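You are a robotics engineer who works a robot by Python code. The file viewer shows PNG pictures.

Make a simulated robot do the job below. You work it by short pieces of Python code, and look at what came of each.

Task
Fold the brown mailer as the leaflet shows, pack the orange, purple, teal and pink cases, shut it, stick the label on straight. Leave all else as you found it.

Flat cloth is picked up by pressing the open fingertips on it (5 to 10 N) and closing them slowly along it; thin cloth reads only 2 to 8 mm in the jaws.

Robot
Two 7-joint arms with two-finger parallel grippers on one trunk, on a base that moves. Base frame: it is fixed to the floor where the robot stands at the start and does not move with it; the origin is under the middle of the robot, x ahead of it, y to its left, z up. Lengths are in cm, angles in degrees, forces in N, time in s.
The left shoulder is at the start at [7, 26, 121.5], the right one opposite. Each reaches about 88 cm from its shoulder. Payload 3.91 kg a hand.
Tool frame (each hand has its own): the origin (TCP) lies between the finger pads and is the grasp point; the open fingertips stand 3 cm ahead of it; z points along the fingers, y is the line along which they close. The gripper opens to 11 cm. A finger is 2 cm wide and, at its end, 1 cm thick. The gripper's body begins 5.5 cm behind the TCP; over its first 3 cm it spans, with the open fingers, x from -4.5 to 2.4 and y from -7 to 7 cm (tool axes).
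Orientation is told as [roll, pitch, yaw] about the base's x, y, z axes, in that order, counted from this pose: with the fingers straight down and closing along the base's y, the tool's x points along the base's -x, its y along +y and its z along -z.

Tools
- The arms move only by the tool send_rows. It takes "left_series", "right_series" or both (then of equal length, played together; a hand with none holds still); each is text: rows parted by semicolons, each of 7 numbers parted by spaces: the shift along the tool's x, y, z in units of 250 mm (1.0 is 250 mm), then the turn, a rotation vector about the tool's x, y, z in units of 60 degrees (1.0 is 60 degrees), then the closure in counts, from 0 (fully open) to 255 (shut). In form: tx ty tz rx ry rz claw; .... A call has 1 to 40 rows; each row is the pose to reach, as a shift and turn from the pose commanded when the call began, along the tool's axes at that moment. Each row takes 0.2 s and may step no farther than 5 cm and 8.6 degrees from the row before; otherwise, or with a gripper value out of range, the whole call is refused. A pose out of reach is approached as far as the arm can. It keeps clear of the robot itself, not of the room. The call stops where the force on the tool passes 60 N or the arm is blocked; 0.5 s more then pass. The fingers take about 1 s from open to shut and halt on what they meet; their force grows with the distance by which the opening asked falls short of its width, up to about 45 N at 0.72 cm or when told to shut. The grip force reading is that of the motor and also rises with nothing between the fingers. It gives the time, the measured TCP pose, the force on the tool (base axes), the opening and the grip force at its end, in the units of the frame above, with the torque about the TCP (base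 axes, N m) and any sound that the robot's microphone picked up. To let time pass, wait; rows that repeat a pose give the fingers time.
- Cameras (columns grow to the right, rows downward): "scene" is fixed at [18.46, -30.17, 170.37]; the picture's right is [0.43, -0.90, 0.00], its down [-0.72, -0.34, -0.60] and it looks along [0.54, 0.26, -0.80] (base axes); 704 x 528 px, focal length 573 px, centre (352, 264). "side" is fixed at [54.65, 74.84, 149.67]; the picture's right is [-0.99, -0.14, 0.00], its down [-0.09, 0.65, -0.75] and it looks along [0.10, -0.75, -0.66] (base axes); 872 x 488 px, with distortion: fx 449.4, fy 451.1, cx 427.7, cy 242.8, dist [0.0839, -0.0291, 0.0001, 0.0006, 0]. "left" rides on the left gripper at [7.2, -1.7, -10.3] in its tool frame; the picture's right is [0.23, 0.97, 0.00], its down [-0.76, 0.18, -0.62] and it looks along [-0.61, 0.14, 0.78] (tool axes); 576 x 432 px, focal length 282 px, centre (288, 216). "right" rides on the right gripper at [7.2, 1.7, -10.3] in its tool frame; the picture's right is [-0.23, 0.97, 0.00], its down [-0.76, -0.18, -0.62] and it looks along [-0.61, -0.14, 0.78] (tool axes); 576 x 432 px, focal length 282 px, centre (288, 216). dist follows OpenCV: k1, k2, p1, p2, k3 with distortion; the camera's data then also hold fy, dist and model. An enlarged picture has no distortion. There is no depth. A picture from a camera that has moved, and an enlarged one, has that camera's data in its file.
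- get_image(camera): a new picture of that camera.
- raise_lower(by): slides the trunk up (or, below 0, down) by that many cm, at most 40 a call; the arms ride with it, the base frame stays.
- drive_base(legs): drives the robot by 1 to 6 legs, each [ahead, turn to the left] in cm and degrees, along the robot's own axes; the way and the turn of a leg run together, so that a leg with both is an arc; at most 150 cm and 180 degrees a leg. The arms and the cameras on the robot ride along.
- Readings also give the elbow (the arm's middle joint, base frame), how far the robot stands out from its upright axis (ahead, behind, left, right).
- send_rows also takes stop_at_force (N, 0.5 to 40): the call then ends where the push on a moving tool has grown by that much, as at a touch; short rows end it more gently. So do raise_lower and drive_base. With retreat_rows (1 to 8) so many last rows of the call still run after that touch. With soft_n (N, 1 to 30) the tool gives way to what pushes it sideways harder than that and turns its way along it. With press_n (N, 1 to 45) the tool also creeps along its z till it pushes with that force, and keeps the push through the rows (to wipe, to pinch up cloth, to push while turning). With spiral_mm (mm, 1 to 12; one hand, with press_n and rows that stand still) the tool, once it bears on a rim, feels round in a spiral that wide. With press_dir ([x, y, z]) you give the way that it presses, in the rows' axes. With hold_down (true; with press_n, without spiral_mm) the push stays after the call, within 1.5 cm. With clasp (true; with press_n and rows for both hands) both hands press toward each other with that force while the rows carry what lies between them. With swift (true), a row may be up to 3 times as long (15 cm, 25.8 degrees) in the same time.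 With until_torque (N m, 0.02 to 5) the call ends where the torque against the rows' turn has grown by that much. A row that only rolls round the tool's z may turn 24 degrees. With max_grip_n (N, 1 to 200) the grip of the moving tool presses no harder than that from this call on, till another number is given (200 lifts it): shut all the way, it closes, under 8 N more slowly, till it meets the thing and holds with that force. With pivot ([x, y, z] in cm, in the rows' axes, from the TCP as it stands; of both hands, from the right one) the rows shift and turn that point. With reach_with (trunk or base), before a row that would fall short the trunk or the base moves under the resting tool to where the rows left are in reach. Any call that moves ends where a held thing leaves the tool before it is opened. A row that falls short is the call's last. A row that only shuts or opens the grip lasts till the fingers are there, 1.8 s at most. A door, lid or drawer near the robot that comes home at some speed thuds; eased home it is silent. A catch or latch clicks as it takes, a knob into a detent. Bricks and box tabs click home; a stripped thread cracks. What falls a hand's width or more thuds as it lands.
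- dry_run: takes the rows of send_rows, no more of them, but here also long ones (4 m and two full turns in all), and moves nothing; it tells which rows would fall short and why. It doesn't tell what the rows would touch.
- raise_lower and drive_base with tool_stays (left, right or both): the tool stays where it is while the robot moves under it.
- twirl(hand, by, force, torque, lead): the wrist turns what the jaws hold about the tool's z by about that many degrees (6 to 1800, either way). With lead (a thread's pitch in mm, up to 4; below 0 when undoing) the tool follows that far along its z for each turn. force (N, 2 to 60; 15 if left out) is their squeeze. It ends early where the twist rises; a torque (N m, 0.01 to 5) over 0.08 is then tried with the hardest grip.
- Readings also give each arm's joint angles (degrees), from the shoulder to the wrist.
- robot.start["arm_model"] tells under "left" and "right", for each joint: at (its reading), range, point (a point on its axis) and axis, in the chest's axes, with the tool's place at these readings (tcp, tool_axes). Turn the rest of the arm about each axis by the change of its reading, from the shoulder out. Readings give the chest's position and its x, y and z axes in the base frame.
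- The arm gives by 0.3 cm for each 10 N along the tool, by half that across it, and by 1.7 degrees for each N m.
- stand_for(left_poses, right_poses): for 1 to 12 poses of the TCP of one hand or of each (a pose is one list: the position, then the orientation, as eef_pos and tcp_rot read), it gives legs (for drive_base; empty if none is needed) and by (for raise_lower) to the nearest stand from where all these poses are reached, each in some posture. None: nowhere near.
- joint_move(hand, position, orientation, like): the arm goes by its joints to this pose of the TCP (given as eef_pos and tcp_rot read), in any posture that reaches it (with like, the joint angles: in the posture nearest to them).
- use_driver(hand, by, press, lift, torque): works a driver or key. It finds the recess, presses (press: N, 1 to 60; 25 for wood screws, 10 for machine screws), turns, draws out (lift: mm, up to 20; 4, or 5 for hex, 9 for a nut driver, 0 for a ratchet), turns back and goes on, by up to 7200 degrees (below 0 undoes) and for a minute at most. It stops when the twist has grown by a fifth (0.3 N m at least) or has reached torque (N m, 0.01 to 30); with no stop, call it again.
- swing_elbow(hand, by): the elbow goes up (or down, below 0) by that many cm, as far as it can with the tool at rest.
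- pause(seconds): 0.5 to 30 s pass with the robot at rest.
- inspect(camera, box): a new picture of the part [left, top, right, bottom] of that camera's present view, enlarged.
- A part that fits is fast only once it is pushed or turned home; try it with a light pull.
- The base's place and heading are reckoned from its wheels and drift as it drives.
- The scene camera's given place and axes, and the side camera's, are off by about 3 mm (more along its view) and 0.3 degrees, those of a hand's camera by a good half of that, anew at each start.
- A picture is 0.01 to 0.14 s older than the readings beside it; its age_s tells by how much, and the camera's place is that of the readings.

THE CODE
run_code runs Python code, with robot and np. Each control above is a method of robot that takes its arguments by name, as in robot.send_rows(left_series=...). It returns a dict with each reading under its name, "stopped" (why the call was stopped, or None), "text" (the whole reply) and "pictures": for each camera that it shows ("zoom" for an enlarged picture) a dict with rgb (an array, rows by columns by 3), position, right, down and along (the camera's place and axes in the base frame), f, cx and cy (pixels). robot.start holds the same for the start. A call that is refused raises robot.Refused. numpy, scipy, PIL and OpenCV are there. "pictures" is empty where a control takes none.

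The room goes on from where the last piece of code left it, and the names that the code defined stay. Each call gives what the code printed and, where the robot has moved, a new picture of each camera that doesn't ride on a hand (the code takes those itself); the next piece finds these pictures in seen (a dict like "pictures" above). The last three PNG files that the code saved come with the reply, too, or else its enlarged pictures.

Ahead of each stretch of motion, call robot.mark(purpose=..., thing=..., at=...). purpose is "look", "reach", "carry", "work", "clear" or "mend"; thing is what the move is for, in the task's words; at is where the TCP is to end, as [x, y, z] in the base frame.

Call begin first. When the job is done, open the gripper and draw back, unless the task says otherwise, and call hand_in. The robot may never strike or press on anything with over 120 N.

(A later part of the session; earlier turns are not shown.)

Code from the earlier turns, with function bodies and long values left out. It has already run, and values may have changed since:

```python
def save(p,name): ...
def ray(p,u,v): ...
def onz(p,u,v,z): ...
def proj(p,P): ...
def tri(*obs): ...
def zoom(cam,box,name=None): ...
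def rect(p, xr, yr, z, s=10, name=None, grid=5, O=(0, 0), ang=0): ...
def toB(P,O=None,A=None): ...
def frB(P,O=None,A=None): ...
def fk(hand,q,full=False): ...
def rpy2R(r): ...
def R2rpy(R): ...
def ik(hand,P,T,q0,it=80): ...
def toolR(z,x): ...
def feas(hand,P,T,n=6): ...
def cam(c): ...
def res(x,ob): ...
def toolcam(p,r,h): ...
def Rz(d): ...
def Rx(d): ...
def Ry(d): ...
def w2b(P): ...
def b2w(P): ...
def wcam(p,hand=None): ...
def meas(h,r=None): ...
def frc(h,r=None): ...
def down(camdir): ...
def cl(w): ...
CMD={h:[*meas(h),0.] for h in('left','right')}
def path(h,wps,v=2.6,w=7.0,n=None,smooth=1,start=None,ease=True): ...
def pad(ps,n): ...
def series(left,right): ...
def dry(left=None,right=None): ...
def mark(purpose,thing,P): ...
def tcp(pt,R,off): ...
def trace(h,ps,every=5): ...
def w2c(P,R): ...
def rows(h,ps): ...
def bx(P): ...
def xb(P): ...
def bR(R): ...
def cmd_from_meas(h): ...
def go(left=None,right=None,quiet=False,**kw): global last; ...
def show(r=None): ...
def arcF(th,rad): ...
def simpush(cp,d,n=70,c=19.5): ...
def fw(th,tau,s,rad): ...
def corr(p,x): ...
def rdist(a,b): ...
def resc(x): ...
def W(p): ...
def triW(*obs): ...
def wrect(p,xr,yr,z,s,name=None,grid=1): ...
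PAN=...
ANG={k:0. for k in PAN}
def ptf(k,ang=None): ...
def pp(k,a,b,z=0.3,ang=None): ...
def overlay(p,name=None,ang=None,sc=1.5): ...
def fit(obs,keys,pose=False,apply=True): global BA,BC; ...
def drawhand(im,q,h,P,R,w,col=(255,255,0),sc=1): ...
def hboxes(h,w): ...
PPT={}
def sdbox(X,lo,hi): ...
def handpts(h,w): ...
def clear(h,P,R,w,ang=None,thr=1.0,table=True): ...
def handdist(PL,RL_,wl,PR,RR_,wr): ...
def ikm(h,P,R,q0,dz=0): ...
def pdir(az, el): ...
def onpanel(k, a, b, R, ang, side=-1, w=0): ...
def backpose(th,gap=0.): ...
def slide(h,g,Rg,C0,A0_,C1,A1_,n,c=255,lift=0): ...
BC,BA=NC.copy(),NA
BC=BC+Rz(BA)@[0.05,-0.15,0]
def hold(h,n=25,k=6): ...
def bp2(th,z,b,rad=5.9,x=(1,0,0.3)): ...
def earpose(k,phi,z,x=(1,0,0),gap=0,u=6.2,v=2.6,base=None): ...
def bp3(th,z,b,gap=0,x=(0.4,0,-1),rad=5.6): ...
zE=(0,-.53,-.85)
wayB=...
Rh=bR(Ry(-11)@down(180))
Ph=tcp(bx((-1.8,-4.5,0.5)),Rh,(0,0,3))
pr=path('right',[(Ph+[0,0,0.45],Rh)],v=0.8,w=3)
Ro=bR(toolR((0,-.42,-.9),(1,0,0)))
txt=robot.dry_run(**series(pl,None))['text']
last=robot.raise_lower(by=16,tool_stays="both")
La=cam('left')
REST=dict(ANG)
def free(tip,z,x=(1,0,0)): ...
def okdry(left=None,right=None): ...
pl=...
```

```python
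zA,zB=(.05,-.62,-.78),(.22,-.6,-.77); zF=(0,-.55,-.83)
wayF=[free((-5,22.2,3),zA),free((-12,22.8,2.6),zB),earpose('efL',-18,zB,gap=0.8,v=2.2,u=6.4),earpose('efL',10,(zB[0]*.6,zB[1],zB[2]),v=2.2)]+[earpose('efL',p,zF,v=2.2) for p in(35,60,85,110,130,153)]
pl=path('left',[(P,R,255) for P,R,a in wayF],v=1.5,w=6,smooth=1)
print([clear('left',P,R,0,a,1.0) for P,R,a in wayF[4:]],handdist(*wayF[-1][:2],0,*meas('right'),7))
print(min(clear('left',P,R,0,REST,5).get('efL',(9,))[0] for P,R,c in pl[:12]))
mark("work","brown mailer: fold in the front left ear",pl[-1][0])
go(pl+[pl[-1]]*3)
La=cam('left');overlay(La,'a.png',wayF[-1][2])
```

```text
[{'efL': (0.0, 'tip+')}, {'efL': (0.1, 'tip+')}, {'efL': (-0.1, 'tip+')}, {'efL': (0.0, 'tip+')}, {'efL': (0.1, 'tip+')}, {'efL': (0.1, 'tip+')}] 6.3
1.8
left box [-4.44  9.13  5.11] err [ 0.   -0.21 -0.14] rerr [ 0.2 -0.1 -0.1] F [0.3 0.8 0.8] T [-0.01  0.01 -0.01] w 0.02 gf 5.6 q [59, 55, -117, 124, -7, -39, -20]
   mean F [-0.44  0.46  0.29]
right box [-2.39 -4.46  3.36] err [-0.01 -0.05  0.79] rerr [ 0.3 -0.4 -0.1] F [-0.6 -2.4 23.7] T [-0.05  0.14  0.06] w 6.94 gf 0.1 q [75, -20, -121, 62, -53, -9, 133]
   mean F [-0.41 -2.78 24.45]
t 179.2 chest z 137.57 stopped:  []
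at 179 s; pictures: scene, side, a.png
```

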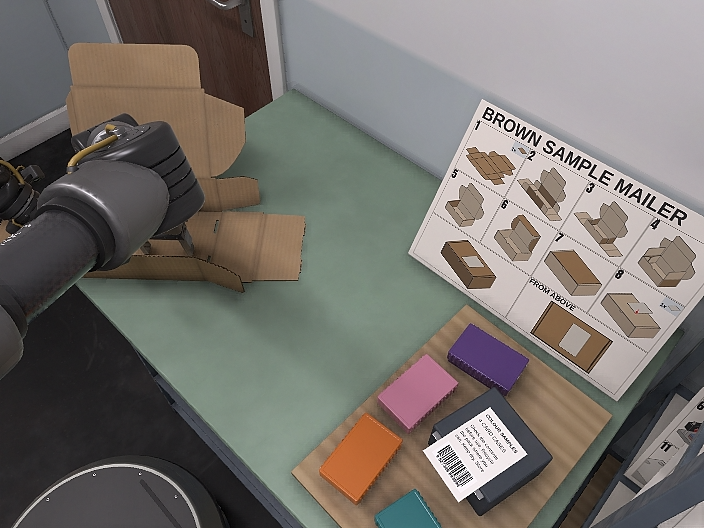

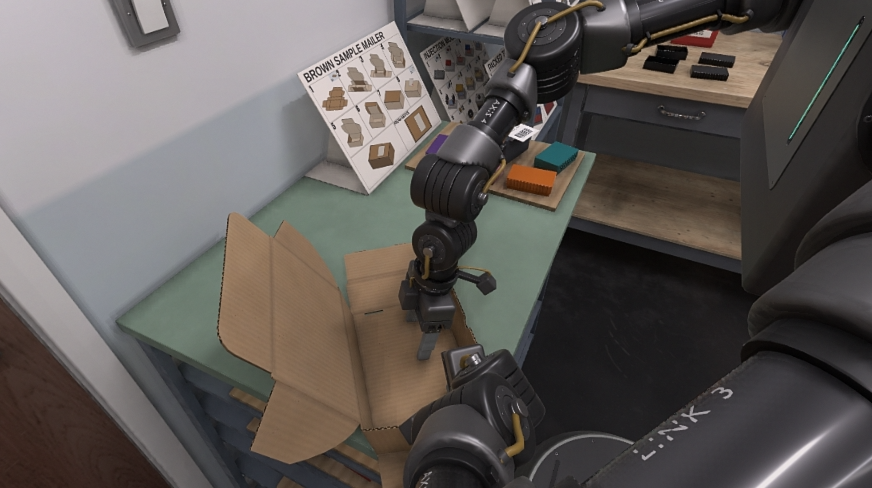

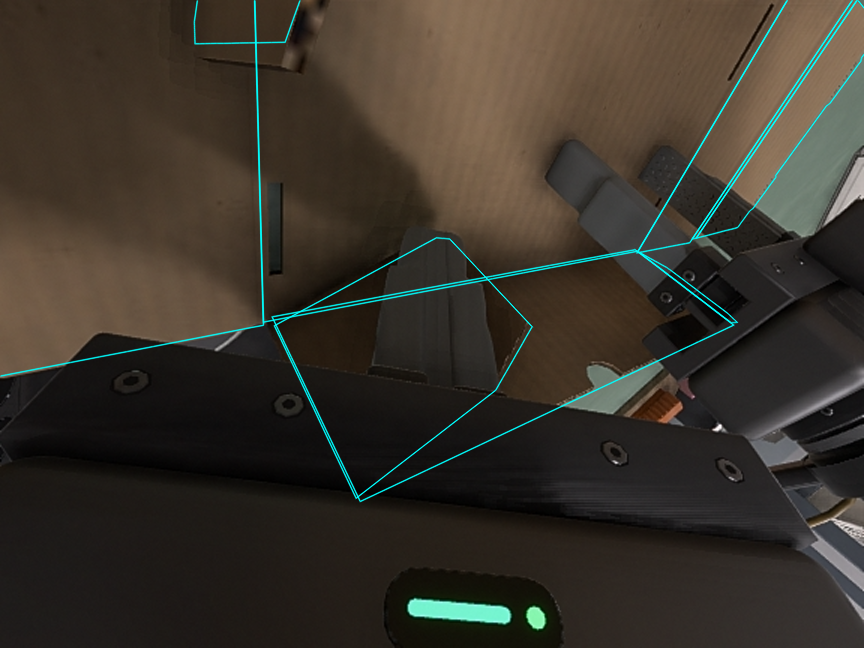

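```python
ANG['efL']=77; REST=dict(ANG)
def sideR(e,s=1,xs=1): return toolR((0,-s*np.cos(np.radians(e)),-np.sin(np.radians(e))),(xs,0,0))
def corner(b,z,e,w,s=1,a=0,xs=1,which='out'):
    # pose with the outer (lower) finger's pad corner at (s*b,z)
    R=sideR(e,s,xs); up=np.array([0,-s*np.sin(np.radians(e)),np.cos(np.radians(e))])
    return bx(np.array([a,s*b,z])+up*w/2-3*R[:,2]),bR(R),cl(w)
def wingang(th,be=0,n='L',base=None):
    a=dict(REST if base is None else base); a['out'+n]=th; a['top'+n]=be/2; a['in'+n]=be/2
    if th>60: a['ef'+n]=a['eb'+n]=90
    return a
def lift(th,rad,e,s=1,**kw):  # closed tip's upper corner on the wing's underside
    t=np.radians(th); b=12.85+rad*np.cos(t)+0.13*np.sin(t); z=0.18+rad*np.sin(t)-0.13*np.cos(t)
    return corner(b+np.sin(np.radians(e)),z-np.cos(np.radians(e)),e,0,s,**kw)
ret=[(*earpose('efL',p,zF,gap=g_,v=2.2)[:2],255) for p,g_ in((125,0),(100,0.2),(80,1.0))]
ret+=[corner(24,4,40,0),corner(32,2,15,0),corner(32.5,-2.4,0,0),corner(23.2,-2.3,0,0)]
pl0=path('left',ret,v=2.2,w=6.5,smooth=1);print(len(pl0))
print([(i,clear('left',P,R,0,REST,1.0)) for i,(P,R,c) in enumerate(pl0) if i>5])
L1=[(0,9.6),(10,9.5),(20,9.3),(32,8.6),(45,7.3),(60,6.4),(75,6.0),(90,6.0)]
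st1=[lift(t,r,0) for t,r in L1]
for (t,r),(P,R,c) in zip(L1,st1): print(t,clear('left',P,R,0,wingang(t),1.5))
st2=[corner(12.95,5.0,0,3.5),corner(12.95,5.0,8,6.5),corner(12.95,5.0,30,6.8),corner(12.95,5.0,55,6.8),corner(12.98,5.0,75,6.3)]
st3=[corner(13.0,4.9,90,5.8),corner(13.0,3.6,90,4.7),corner(13.0,2.4,90,3.0),corner(13.0,1.8,90,1.2)]
def beta(P,R,w,n='L'):
    for be in range(0,181,2):
        a=wingang(90,be,n); Rr,t=ptf('in'+n,a); X=((PPT['in'+n]@Rr.T+t)@Rz(BA).T+BC-P)@R
        if be>10 and False: pass
        d=min(sdbox(X,*bb).min() for bb in hboxes('left',w).values())
        tipdir=Rz(BA)@Rr@[0,1 if n=='L' else -1,0]; nrm=Rz(BA)@Rr[:,2]
        ups=[P+R@[0,sg*w/2,3] for sg in(1,-1)]; u=min(ups,key=lambda p:xb(p)[1]*(1 if n=='L' else -1))
        if (u-bx(pp('in'+n,0,21.3*(1 if n=='L' else -1),0.18,a)))@nrm<-0.12: return be,round(float((u-bx(pp('in'+n,0,21.3*(1 if n=='L' else -1),0.18,a)))@tipdir),1)
    return 180,None
for P,R,c in st2+st3:
    w=11*(1-c/255); be,u=beta(P,R,w); print(round(w,1),be,u,clear('left',P,R,w,wingang(90,be),0.8),handdist(P,R,w,*meas('right'),7))
allp=path('left',ret+st1+st2+st3,n=40,smooth=0)
print(okdry(pl0),okdry(allp))
```

```text
21
[(6, {}), (7, {}), (8, {}), (9, {}), (10, {}), (11, {}), (12, {}), (13, {}), (14, {}), (15, {}), (16, {}), (17, {}), (18, {'inL': (0.9, 'fin+')}), (19, {'inL': (0.9, 'fin+')}), (20, {'inL': (0.9, 'fin+')})]
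0 {'topL': (1.0, 'tip+'), 'inL': (-0.5, 'fin+')}
10 {'topL': (0.9, 'tip+'), 'inL': (-0.1, 'fin+')}
20 {'outL': (1.3, 'tip+'), 'topL': (0.7, 'tip+'), 'inL': (0.1, 'tip+')}
32 {'outL': (0.6, 'tip+'), 'topL': (0.1, 'tip+'), 'inL': (0.1, 'tip+')}
45 {'outL': (0.2, 'tip+'), 'topL': (0.3, 'tip+'), 'inL': (0.8, 'tip+')}
60 {'ebL': (1.4, 'tip-'), 'outL': (0.0, 'tip+'), 'topL': (1.2, 'tip+')}
75 {'outL': (0.1, 'tip+')}
90 {'efL': (0.3, 'tip-'), 'ebL': (0.3, 'tip-'), 'outL': (-0.0, 'tip+')}
3.5 16 -0.2 {'efL': (0.3, 'tip-'), 'ebL': (0.3, 'tip-'), 'outL': (-0.0, 'tip-'), 'topL': (0.1, 'tip+'), 'inL': (0.1, 'tip+')} 11.7
6.5 18 2.9 {'efL': (0.3, 'tip-'), 'ebL': (0.3, 'tip-'), 'outL': (0.0, 'tip-'), 'inL': (0.1, 'tip+')} 10.7
6.8 56 3.8 {'efL': (0.3, 'tip-'), 'ebL': (0.3, 'tip-'), 'outL': (0.0, 'tip-'), 'inL': (0.2, 'tip+')} 7.8
6.8 88 5.0 {'efL': (0.3, 'tip-'), 'ebL': (0.3, 'tip-'), 'outL': (0.0, 'tip-'), 'inL': (0.2, 'tip+')} 5.3
6.3 110 5.7 {'efL': (0.3, 'tip-'), 'ebL': (0.4, 'tip-'), 'outL': (0.0, 'tip-'), 'topL': (0.8, 'fin-'), 'inL': (0.1, 'tip+')} 4.8
5.8 126 6.1 {'efL': (0.3, 'tip-'), 'ebL': (0.4, 'tip-'), 'outL': (0.0, 'fin-'), 'topL': (0.0, 'fin-'), 'inL': (0.2, 'tip+')} 3.2
4.7 142 6.1 {'efL': (0.3, 'tip-'), 'ebL': (0.3, 'tip-'), 'outL': (0.0, 'fin-'), 'topL': (0.0, 'fin-'), 'inL': (0.2, 'tip+')} 3.7
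3.0 162 6.1 {'efL': (0.3, 'tip-'), 'ebL': (0.3, 'tip-'), 'outL': (0.0, 'tip-'), 'topL': (0.0, 'fin-'), 'inL': (0.3, 'tip+')} 4.6
1.2 178 6.2 {'efL': (0.3, 'tip-'), 'ebL': (0.3, 'tip-'), 'outL': (0.0, 'tip-'), 'topL': (0.0, 'fin-'), 'inL': (0.1, 'tip+')} 5.5
True True
at 179 s; pictures: scene, side
```

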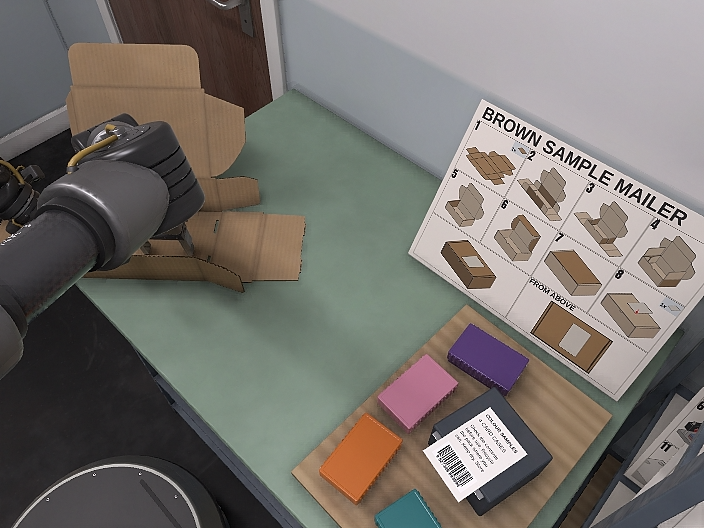

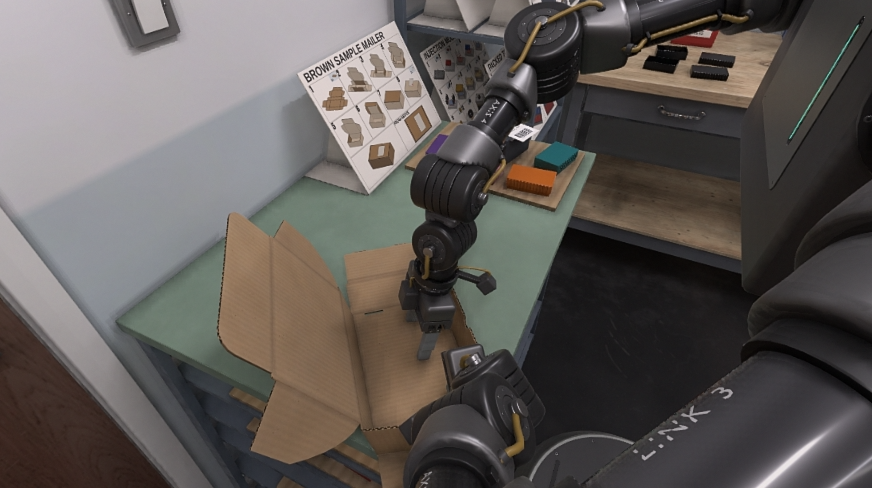

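```python
ret=ret[:3]+[corner(24,4,40,0),corner(32.5,2,15,0),corner(33,-2.9,0,0),corner(23.0,-2.7,0,0)]
pl0=path('left',ret,v=2.2,w=6.5,smooth=1)
mark("reach","brown mailer: left side wall",pl0[-1][0])
go(pl0)
La=cam('left');overlay(La,'a.png');Zs=zoom('side',[320,340,560,488]);overlay(Zs,'b.png',sc=1)
```

```text
left box [-0.03 25.89 -2.8 ] err [ 0.05 -0.1  -0.1 ] rerr [ 0.   0.3 -0. ] F [0.4 0.2 0. ] T [-0.    0.04  0.  ] w 0.02 gf 5.0 q [-4, 45, -75, 53, 68, 57, -17]
right box [-2.39 -4.46  3.36] err [-0.01 -0.05  0.79] rerr [ 0.3 -0.4 -0.1] F [-0.  -2.2 24.2] T [-0.04  0.15  0.04] w 6.94 gf 0.0 q [75, -20, -121, 62, -53, -9, 133]
t 184.2 chest z 137.59 stopped:  []
at 184 s; pictures: scene, side, a.png, b.png
```

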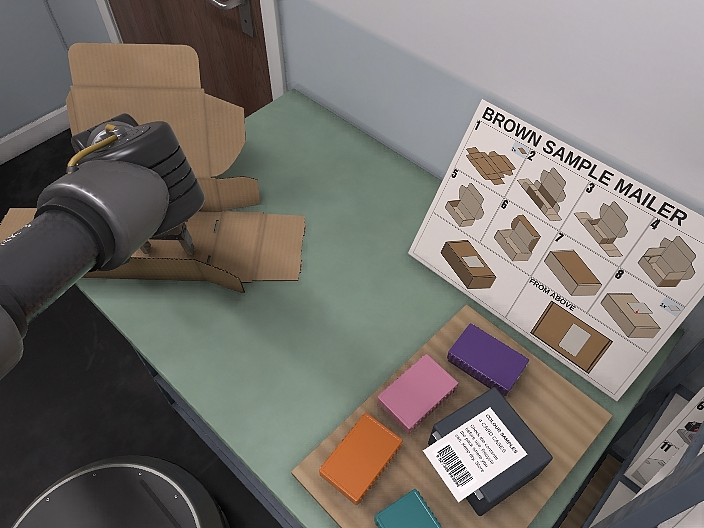

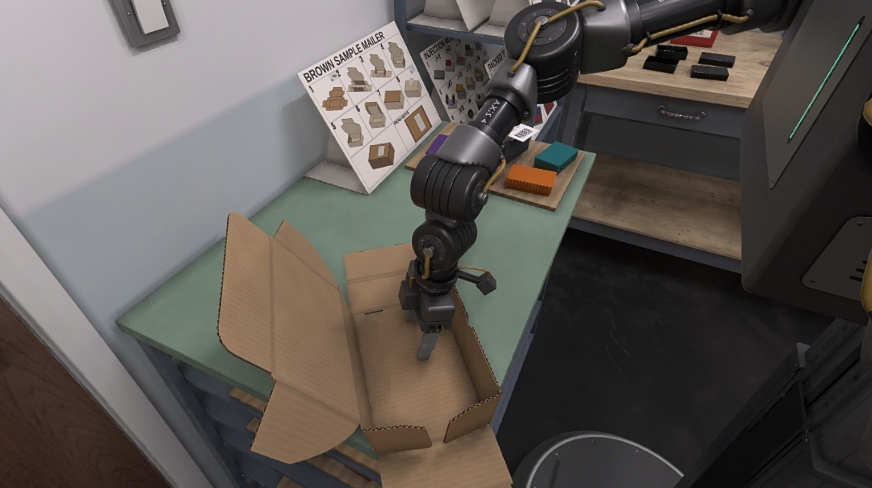

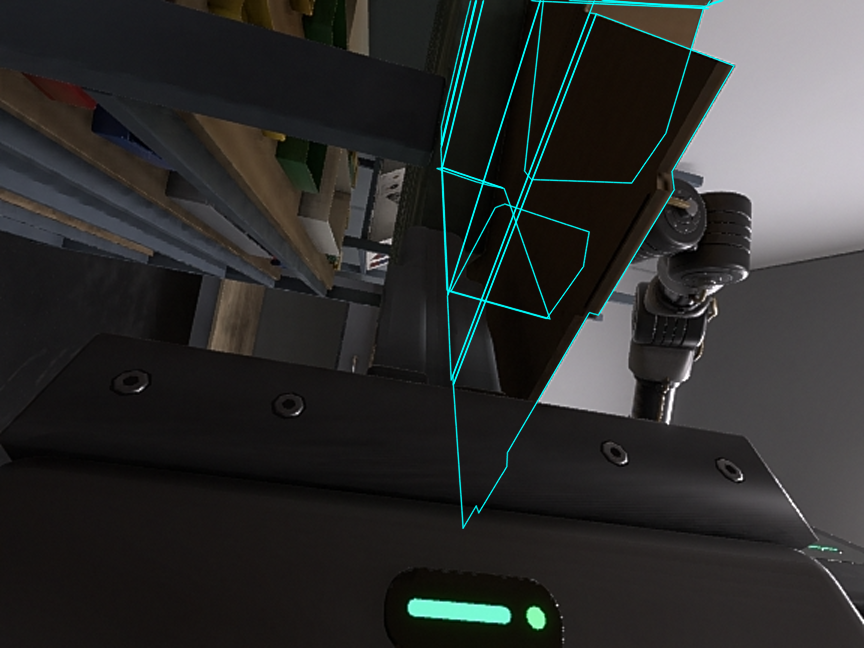

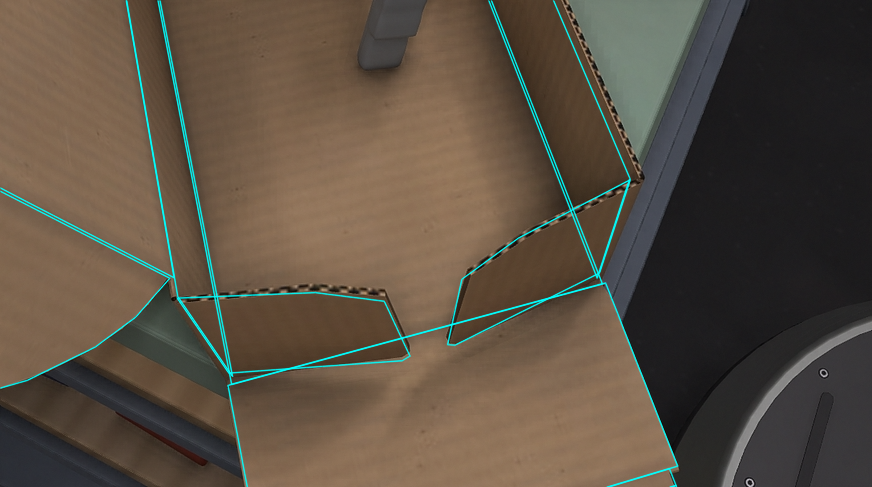

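```python
pl=path('left',st1+st2[:3],v=1.0,w=5,smooth=0); print(len(pl))
if okdry(pl):
    mark("work","brown mailer: fold up the left side wall",pl[-1][0])
    go(pl+[pl[-1]]*2); print(Rz(-BA)@frc('left'))
    La=cam('left');overlay(La,'a.png',wingang(90,56));Zs=zoom('side',[320,340,560,488],'b.png')
```

```text
25
left box [-0.04 13.83  9.43] err [-0.02 -0.03 -0.01] rerr [ 0.   0.  -0.3] F [-1.9  2.4  1.3] T [-0.08 -0.08  0.  ] w 6.7 gf 0.1 q [33, 72, -97, 120, 19, -5, -45]
   mean F [-2.09  3.15  1.8 ]
right box [-2.39 -4.46  3.36] err [-0.01 -0.05  0.79] rerr [ 0.4 -0.6 -0.1] F [ 1.6 -1.9 24. ] T [0.01 0.15 0.02] w 6.94 gf 0.1 q [75, -20, -121, 62, -53, -9, 133]
   mean F [ 1.91 -1.5  24.09]
t 189.7 chest z 137.53 stopped:  []
[0.1482459  3.09806765 1.3       ]
at 190 s; pictures: scene, side, a.png, b.png
```

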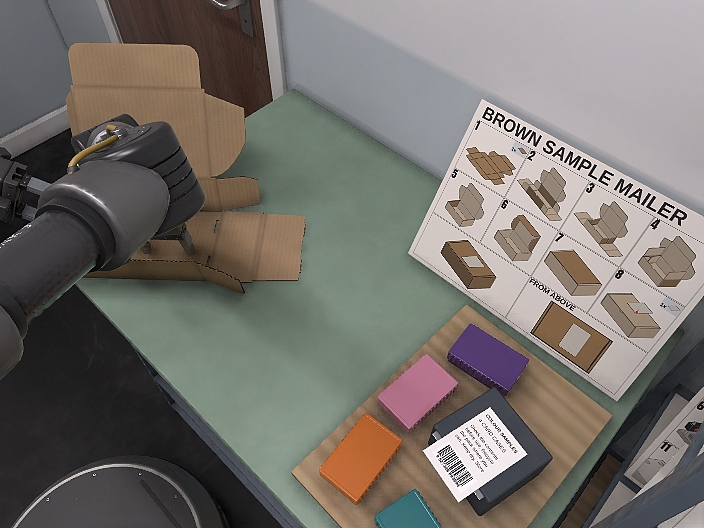

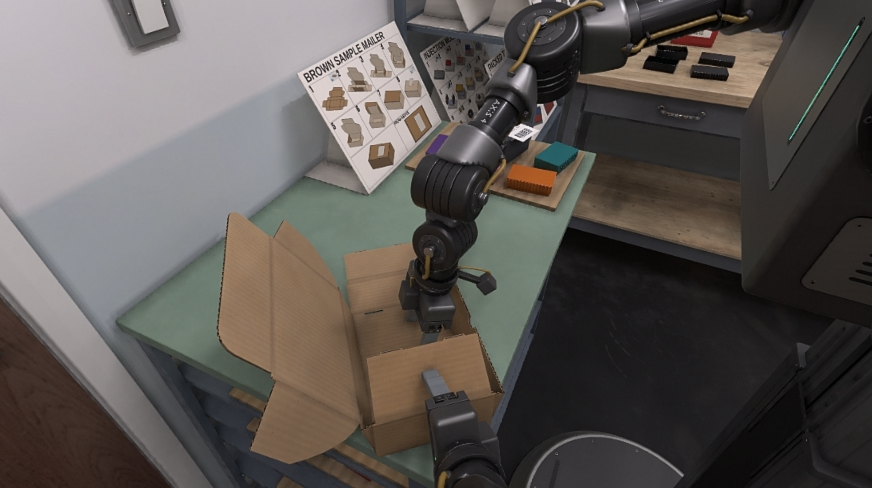

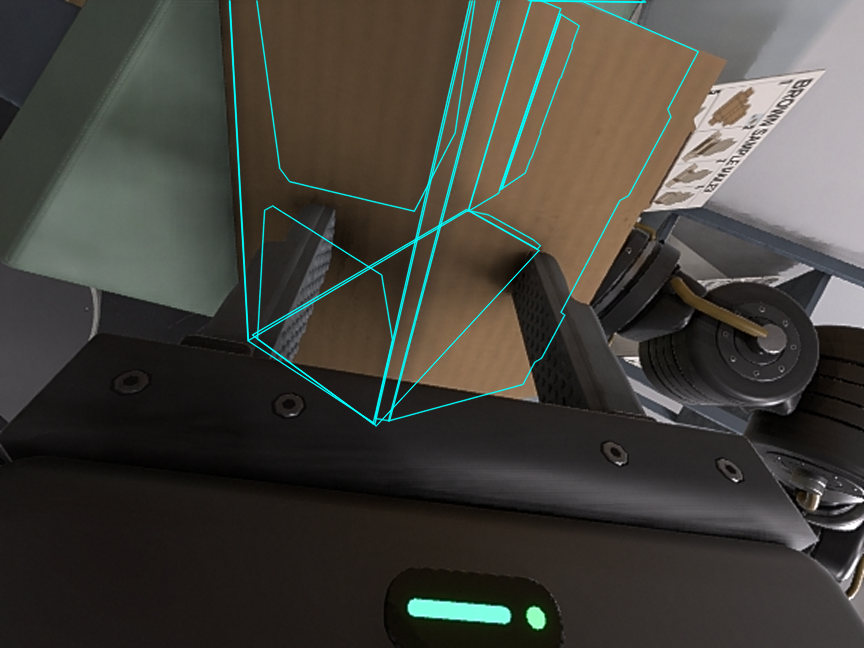

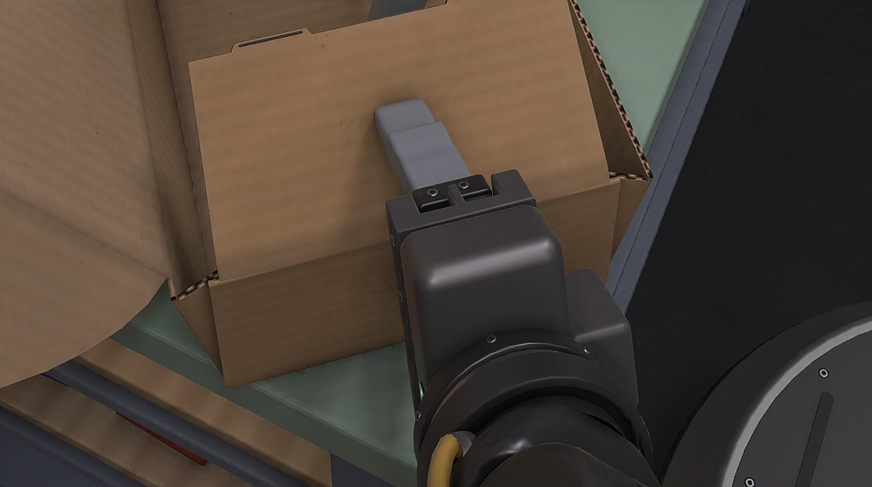

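```python
pl=path('left',st2[3:],v=1.0,w=4,smooth=0)
mark("work","brown mailer: fold the left inner wall over",pl[-1][0])
go(pl+[pl[-1]]*2); print(Rz(-BA)@frc('left'))
La=cam('left');overlay(La,'a.png',wingang(90,110));Zs=zoom('side',[320,340,560,488],'b.png');Zt=zoom('scene',[0,160,200,310],'c.png')
```

```text
left box [-0.02 10.5   9.38] err [ 0.12 -0.17  0.67] rerr [-0.6 -0.9 -0.4] F [-2.9  1.9 15.7] T [-0.36 -0.22 -0.06] w 6.4 gf 2.5 q [67, 52, -100, 124, -57, -32, 13]
   mean F [-4.13  1.69 16.39]
right box [-2.41 -4.47  3.37] err [-0.02 -0.06  0.8 ] rerr [ 0.5 -0.7 -0.1] F [ 3.9  0.1 25.4] T [0.11 0.12 0.01] w 6.94 gf 0.2 q [75, -20, -121, 62, -52, -9, 133]
   mean F [ 3.04 -0.29 24.86]
t 193.3 chest z 137.59 stopped:  []
[-0.94021728  3.35350436 15.7       ]
at 193 s; pictures: scene, side, a.png, b.png, c.png
```

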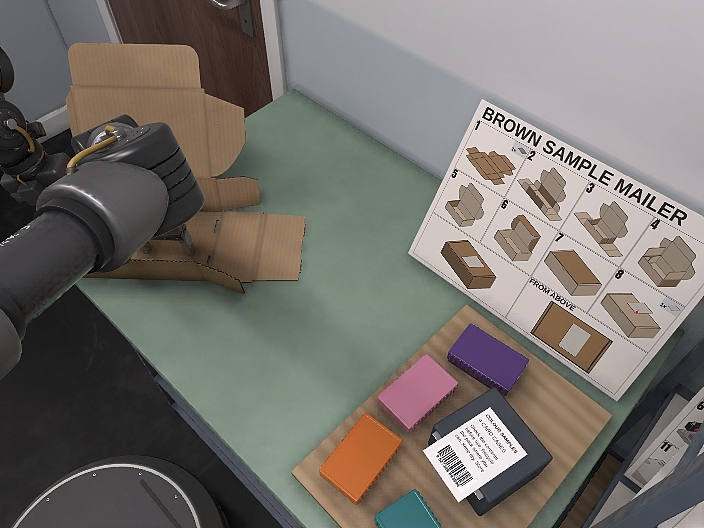

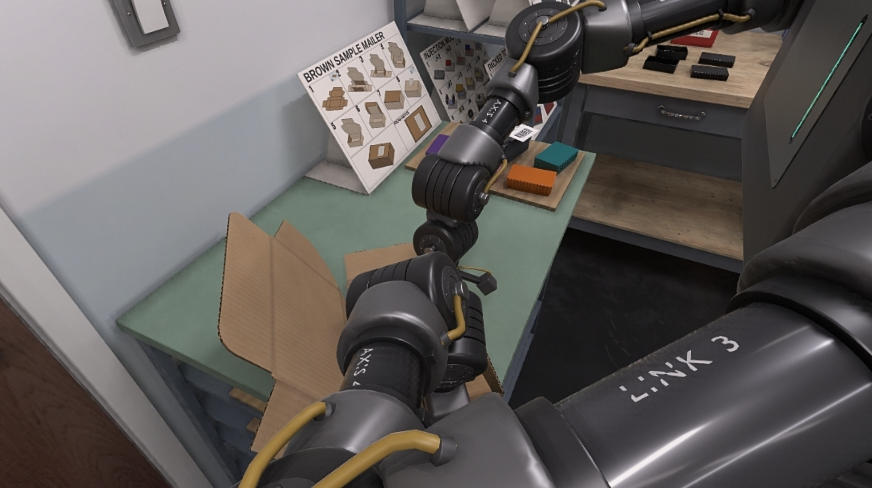

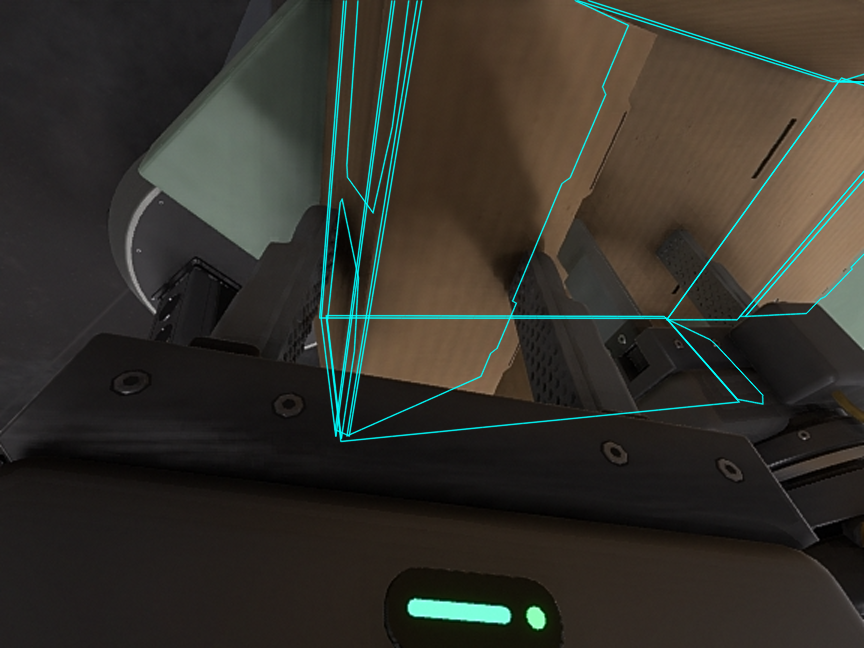

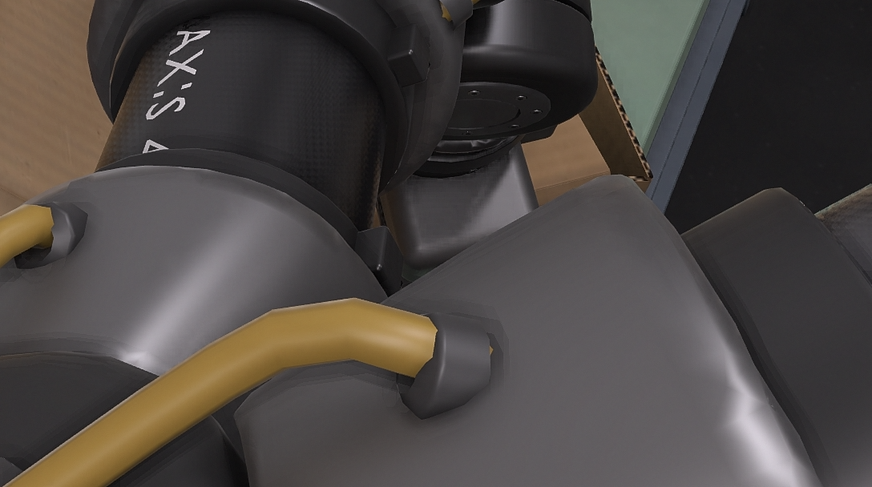

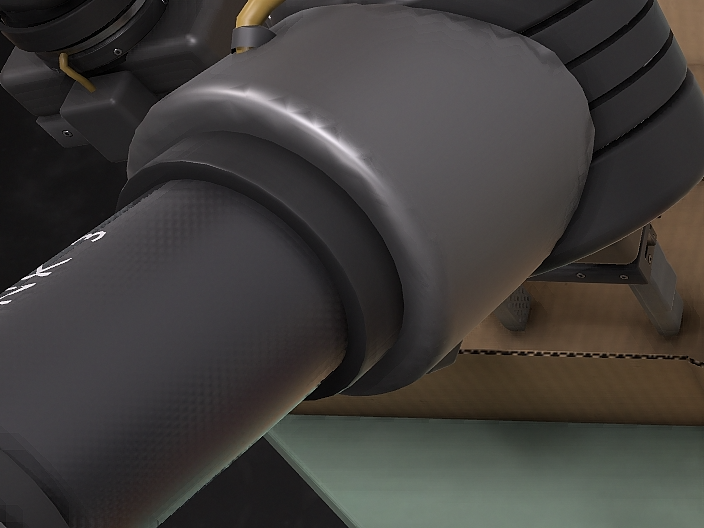

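```python
Ra=cam('right');save(Ra,'a.png');overlay(Ra,'b.png',wingang(90,100));save(zoom('left',[100,0,500,300]),'c.png')
```

```text
at 193 s; pictures: a.png, b.png, c.png
```

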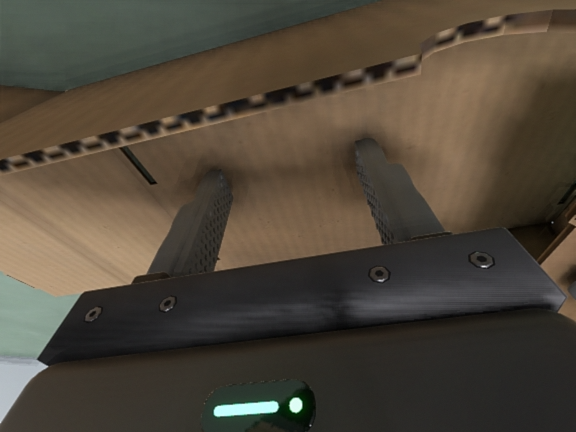

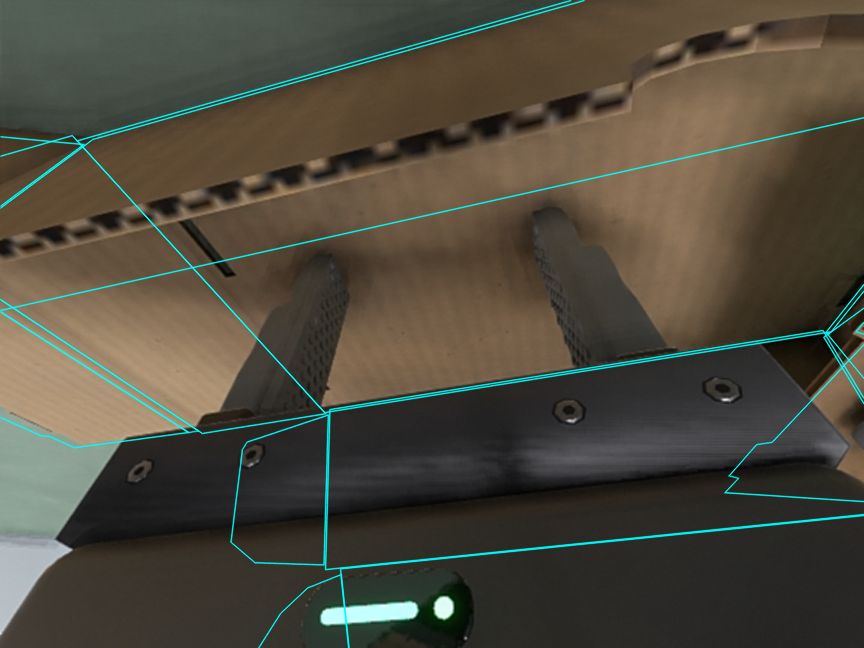

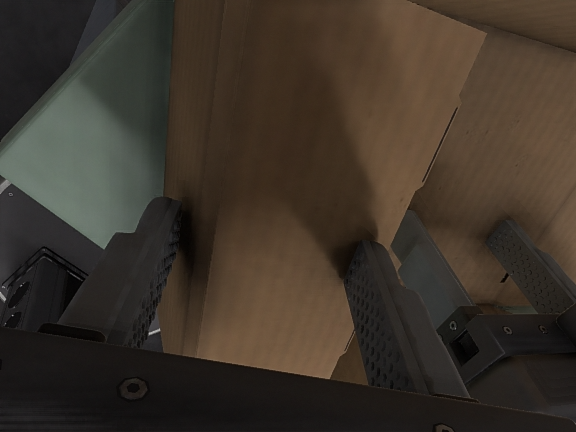

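```python
ANG['front']=80
fit([(Ra,'front',(-15.9,-1.0,0.3),(421,70))],['front'])
REST=dict(ANG); REST.update(outL=45,topL=25,inL=25)
CMD['left'][0]=cmd_from_meas('left')
P,R,c=CMD['left']; Pb=xb(meas('left')[0])
RGL=bR(down(90))
wp=[(bx(Pb+[0,0.6,1.6]),None,cl(7),0.7),(bx(Pb+[0,2.6,5.5]),None,cl(7.5),1.2),(bx((-2,14,19.5)),bR(Rx(-8)@down(15)),cl(6.5)),(bx((-8.8,10,15.5)),bR(down(75)),cl(5)),(bx((-8.9,9,11)),RGL,cl(4.5)),(bx((-8.75,9,6.3)),RGL,cl(3.5))]
pl=path('left',wp,v=2.2,w=7); print(len(pl))
for i in range(len(pl)//2,len(pl),2): print(i,clear('left',*pl[i][:2],11*(1-pl[i][2]/255),REST,1.5),handdist(*pl[i][:2],5,*meas('right'),7))
if okdry(pl):
    mark("mend","brown mailer: front wall",pl[-1][0])
    go(pl)
    La=cam('left');overlay(La,'a.png',REST);Zs=zoom('side',[300,300,560,488],'b.png');save(cam('right'),'c.png')
```

```text
{'front': np.float64(80.05)} res [0.03]
25
12 {'inL': (1.5, 'tip-')} 7.3
14 {} 6.6
16 {} 5.9
18 {} 5.0
20 {} 4.4
22 {'front': (1.2, 'fin-')} 3.4
24 {'front': (0.9, 'fin-')} 3.2
left box [-8.73  9.21  5.87] err [-0.13  0.17 -0.43] rerr [ 0.5  0.  -0.2] F [-0.3  1.3  0.2] T [ 0.   -0.01  0.  ] w 3.52 gf 0.1 q [77, 24, -120, 123, -66, -29, 137]
right box [-2.4  -4.47  3.36] err [-0.01 -0.06  0.79] rerr [ 0.5 -0.5 -0.2] F [ 1.1 -0.3 24.8] T [0.03 0.14 0.  ] w 6.94 gf 0.0 q [75, -20, -121, 62, -53, -9, 133]
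t 199.1 chest z 137.28 stopped:  []
at 199 s; pictures: scene, side, a.png, b.png, c.png
```

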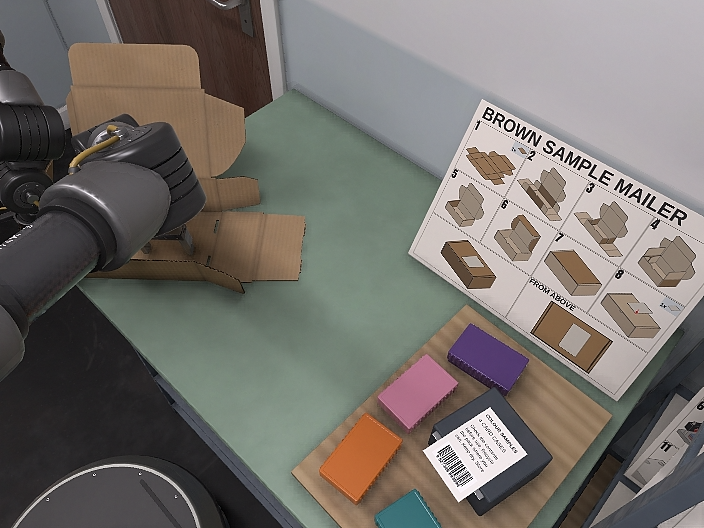

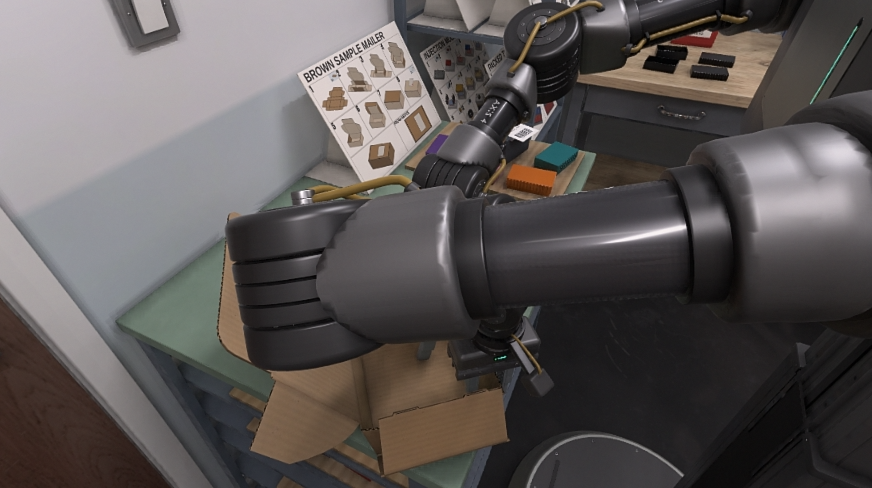

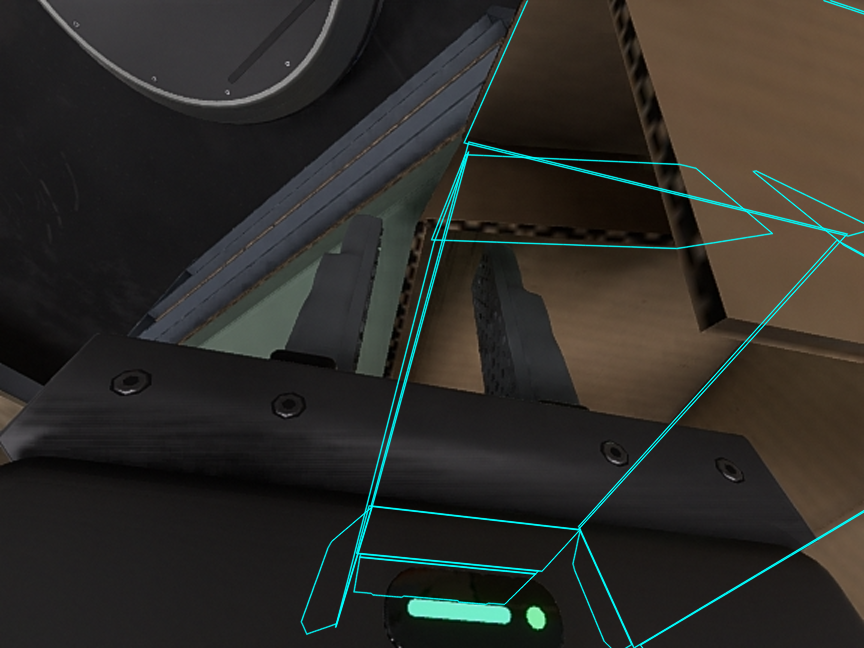

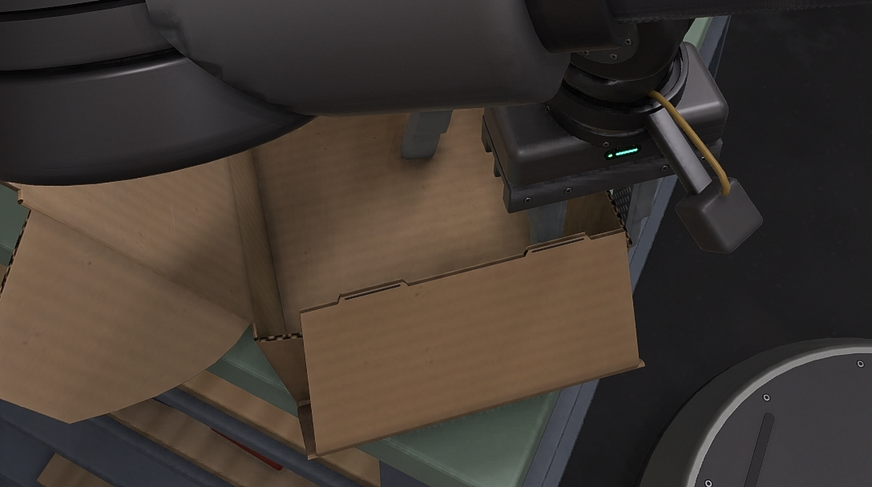

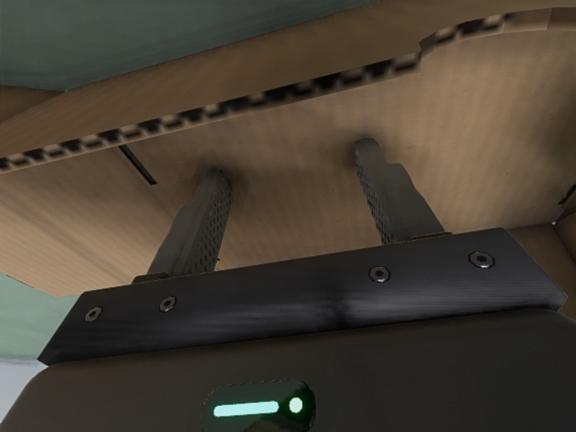

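```python
import time
print(BC,BA,ANG)
print(CMD)
ps=cam('scene'); pd=cam('side')
```

```text
[-7.20401485 17.13068644  0.        ] 41.51183017184734 {'floor': 0.0, 'front': np.float64(80.05353429628845), 'back': np.float64(78.65235145654289), 'lid': np.float64(-18.519050025195217), 'tuck': 0, 'efL': 77, 'ebL': 74, 'outL': 0.0, 'topL': 0.0, 'inL': 0.0, 'flL': np.float64(-55.280668231741764), 'efR': np.float64(-19.573801890501176), 'ebR': np.float64(-21.771985387500138), 'outR': 0.0, 'topR': 0.0, 'inR': 0.0, 'flR': np.float64(-1.148706855926341)}
{'left': [array([-19.72115222,  18.07077804,   6.3       ]), array([[-0.66277468,  0.74881889,  0.        ],
       [ 0.74881889,  0.66277468,  0.        ],
       [ 0.        ,  0.        , -1.        ]]), np.float64(173.86363636363637)], 'right': [array([-6.02484176, 12.2532046 ,  2.56904471]), array([[-0.73506098, -0.66277468,  0.14288138],
       [-0.65059764,  0.74881889,  0.12646337],
       [-0.190809  ,  0.        , -0.98162718]]), np.float64(92.72727272727273)]}
at 199 s; pictures: none, as the robot has not moved
```

```python
print(PAN); print(REST)
save(ps,'s.png'); save(pd,'d.png')
```

```text
{'floor': (None, None, None, [(-8.1, -12.85), (8.1, -12.85), (8.1, 12.85), (-8.1, 12.85)]), 'front': ('floor', (-8.1, 0), (0, 1), [(-8.1, -12.5), (-15.9, -12.5), (-15.9, 12.5), (-8.1, 12.5)]), 'back': ('floor', (8.1, 0), (0, -1), [(8.1, -12.5), (15.9, -12.5), (15.9, 12.5), (8.1, 12.5)]), 'lid': ('back', (15.9, 0), (0, -1), [(15.9, -11.75), (31.9, -11.75), (31.9, 11.75), (15.9, 11.75)]), 'tuck': ('lid', (31.9, 0), (0, -1), [(31.9, -11.3), (37.3, -11.3), (38.6, -10.8), (39.1, -9.5), (39.1, 9.5), (38.6, 10.8), (37.3, 11.3), (31.9, 11.3)]), 'efL': ('front', (0, 12.55), (1, 0), [(-8.4, 12.55), (-8.4, 19.8), (-8.8, 20.2), (-14.05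, 20.2), (-15.25, 17.8), (-15.7, 12.55)]), 'ebL': ('back', (0, 12.55), (1, 0), [(8.4, 12.55), (8.4, 19.8), (8.8, 20.2), (14.05, 20.2), (15.25, 17.8), (15.7, 12.55)]), 'outL': ('floor', (0, 12.85), (1, 0), [(-8.25, 12.85), (-8.25, 20.65), (8.25, 20.65), (8.25, 12.85)]), 'topL': ('outL', (0, 20.65), (1, 0), [(-7.9, 20.65), (-7.9, 21.3), (7.9, 21.3), (7.9, 20.65)]), 'inL': ('topL', (0, 21.3), (1, 0), [(-7.9, 21.3), (-7.55, 28.85), (-5.9, 28.85), (-5.7, 29.2), (-2.9, 29.2), (-2.7, 28.85), (2.7, 28.85), (2.9, 29.2), (5.7, 29.2), (5.9, 28.85), (7.55, 28.85), (7.9, 21.3)]), 'flL': ('lid', (0, 11.75), (1, 0), [(16.15, 11.75), (16.6, 13.5), (17.6, 15), (19.7, 16.9), (22.8, 18.7), (28.8, 18.7), (31.3, 11.75)]), 'efR': ('front', (0, -12.55), (-1, 0), [(-8.4, -12.55), (-8.4, -19.8), (-8.8, -20.2), (-14.05, -20.2), (-15.25, -17.8), (-15.7, -12.55)]), 'ebR': ('back', (0, -12.55), (-1, 0), [(8.4, -12.55), (8.4, -19.8), (8.8, -20.2), (14.05, -20.2), (15.25, -17.8), (15.7, -12.55)]), 'outR': ('floor', (0, -12.85), (-1, 0), [(-8.25, -12.85), (-8.25, -20.65), (8.25, -20.65), (8.25, -12.85)]), 'topR': ('outR', (0, -20.65), (-1, 0), [(-7.9, -20.65), (-7.9, -21.3), (7.9, -21.3), (7.9, -20.65)]), 'inR': ('topR', (0, -21.3), (-1, 0), [(-7.9, -21.3), (-7.55, -28.85), (-5.9, -28.85), (-5.7, -29.2), (-2.9, -29.2), (-2.7, -28.85), (2.7, -28.85), (2.9, -29.2), (5.7, -29.2), (5.9, -28.85), (7.55, -28.85), (7.9, -21.3)]), 'flR': ('lid', (0, -11.75), (-1, 0), [(16.15, -11.75), (16.6, -13.5), (17.6, -15), (19.7, -16.9), (22.8, -18.7), (28.8, -18.7), (31.3, -11.75)])}
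{'floor': 0.0, 'front': np.float64(80.05353429628845), 'back': np.float64(78.65235145654289), 'lid': np.float64(-18.519050025195217), 'tuck': 0, 'efL': 77, 'ebL': 74, 'outL': 45, 'topL': 25, 'inL': 25, 'flL': np.float64(-55.280668231741764), 'efR': np.float64(-19.573801890501176), 'ebR': np.float64(-21.771985387500138), 'outR': 0.0, 'topR': 0.0, 'inR': 0.0, 'flR': np.float64(-1.148706855926341)}
at 199 s; pictures: s.png, d.png
```

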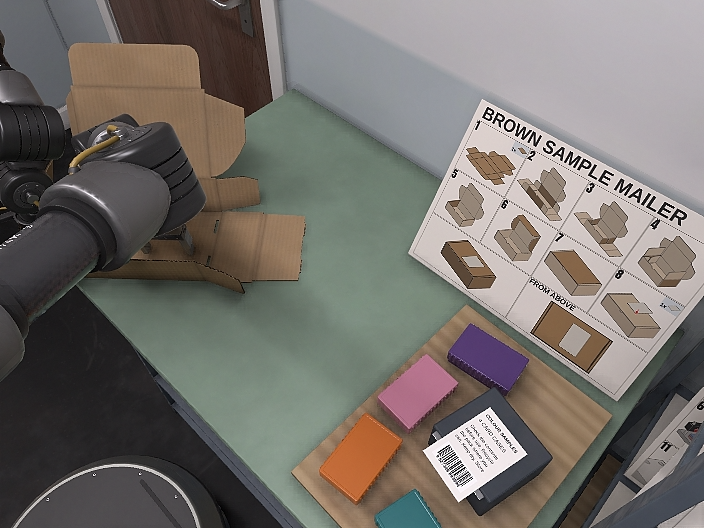

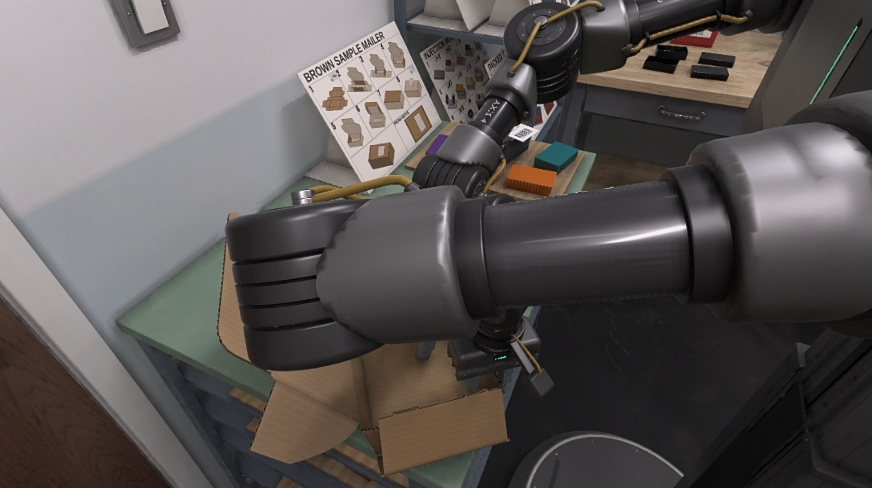

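```python
pl=cam('left'); pr=cam('right')
overlay(pl,'l.png',REST); overlay(pr,'r.png',REST); overlay(pd,'d.png',REST)
```

```text
at 199 s; pictures: l.png, r.png, d.png
```

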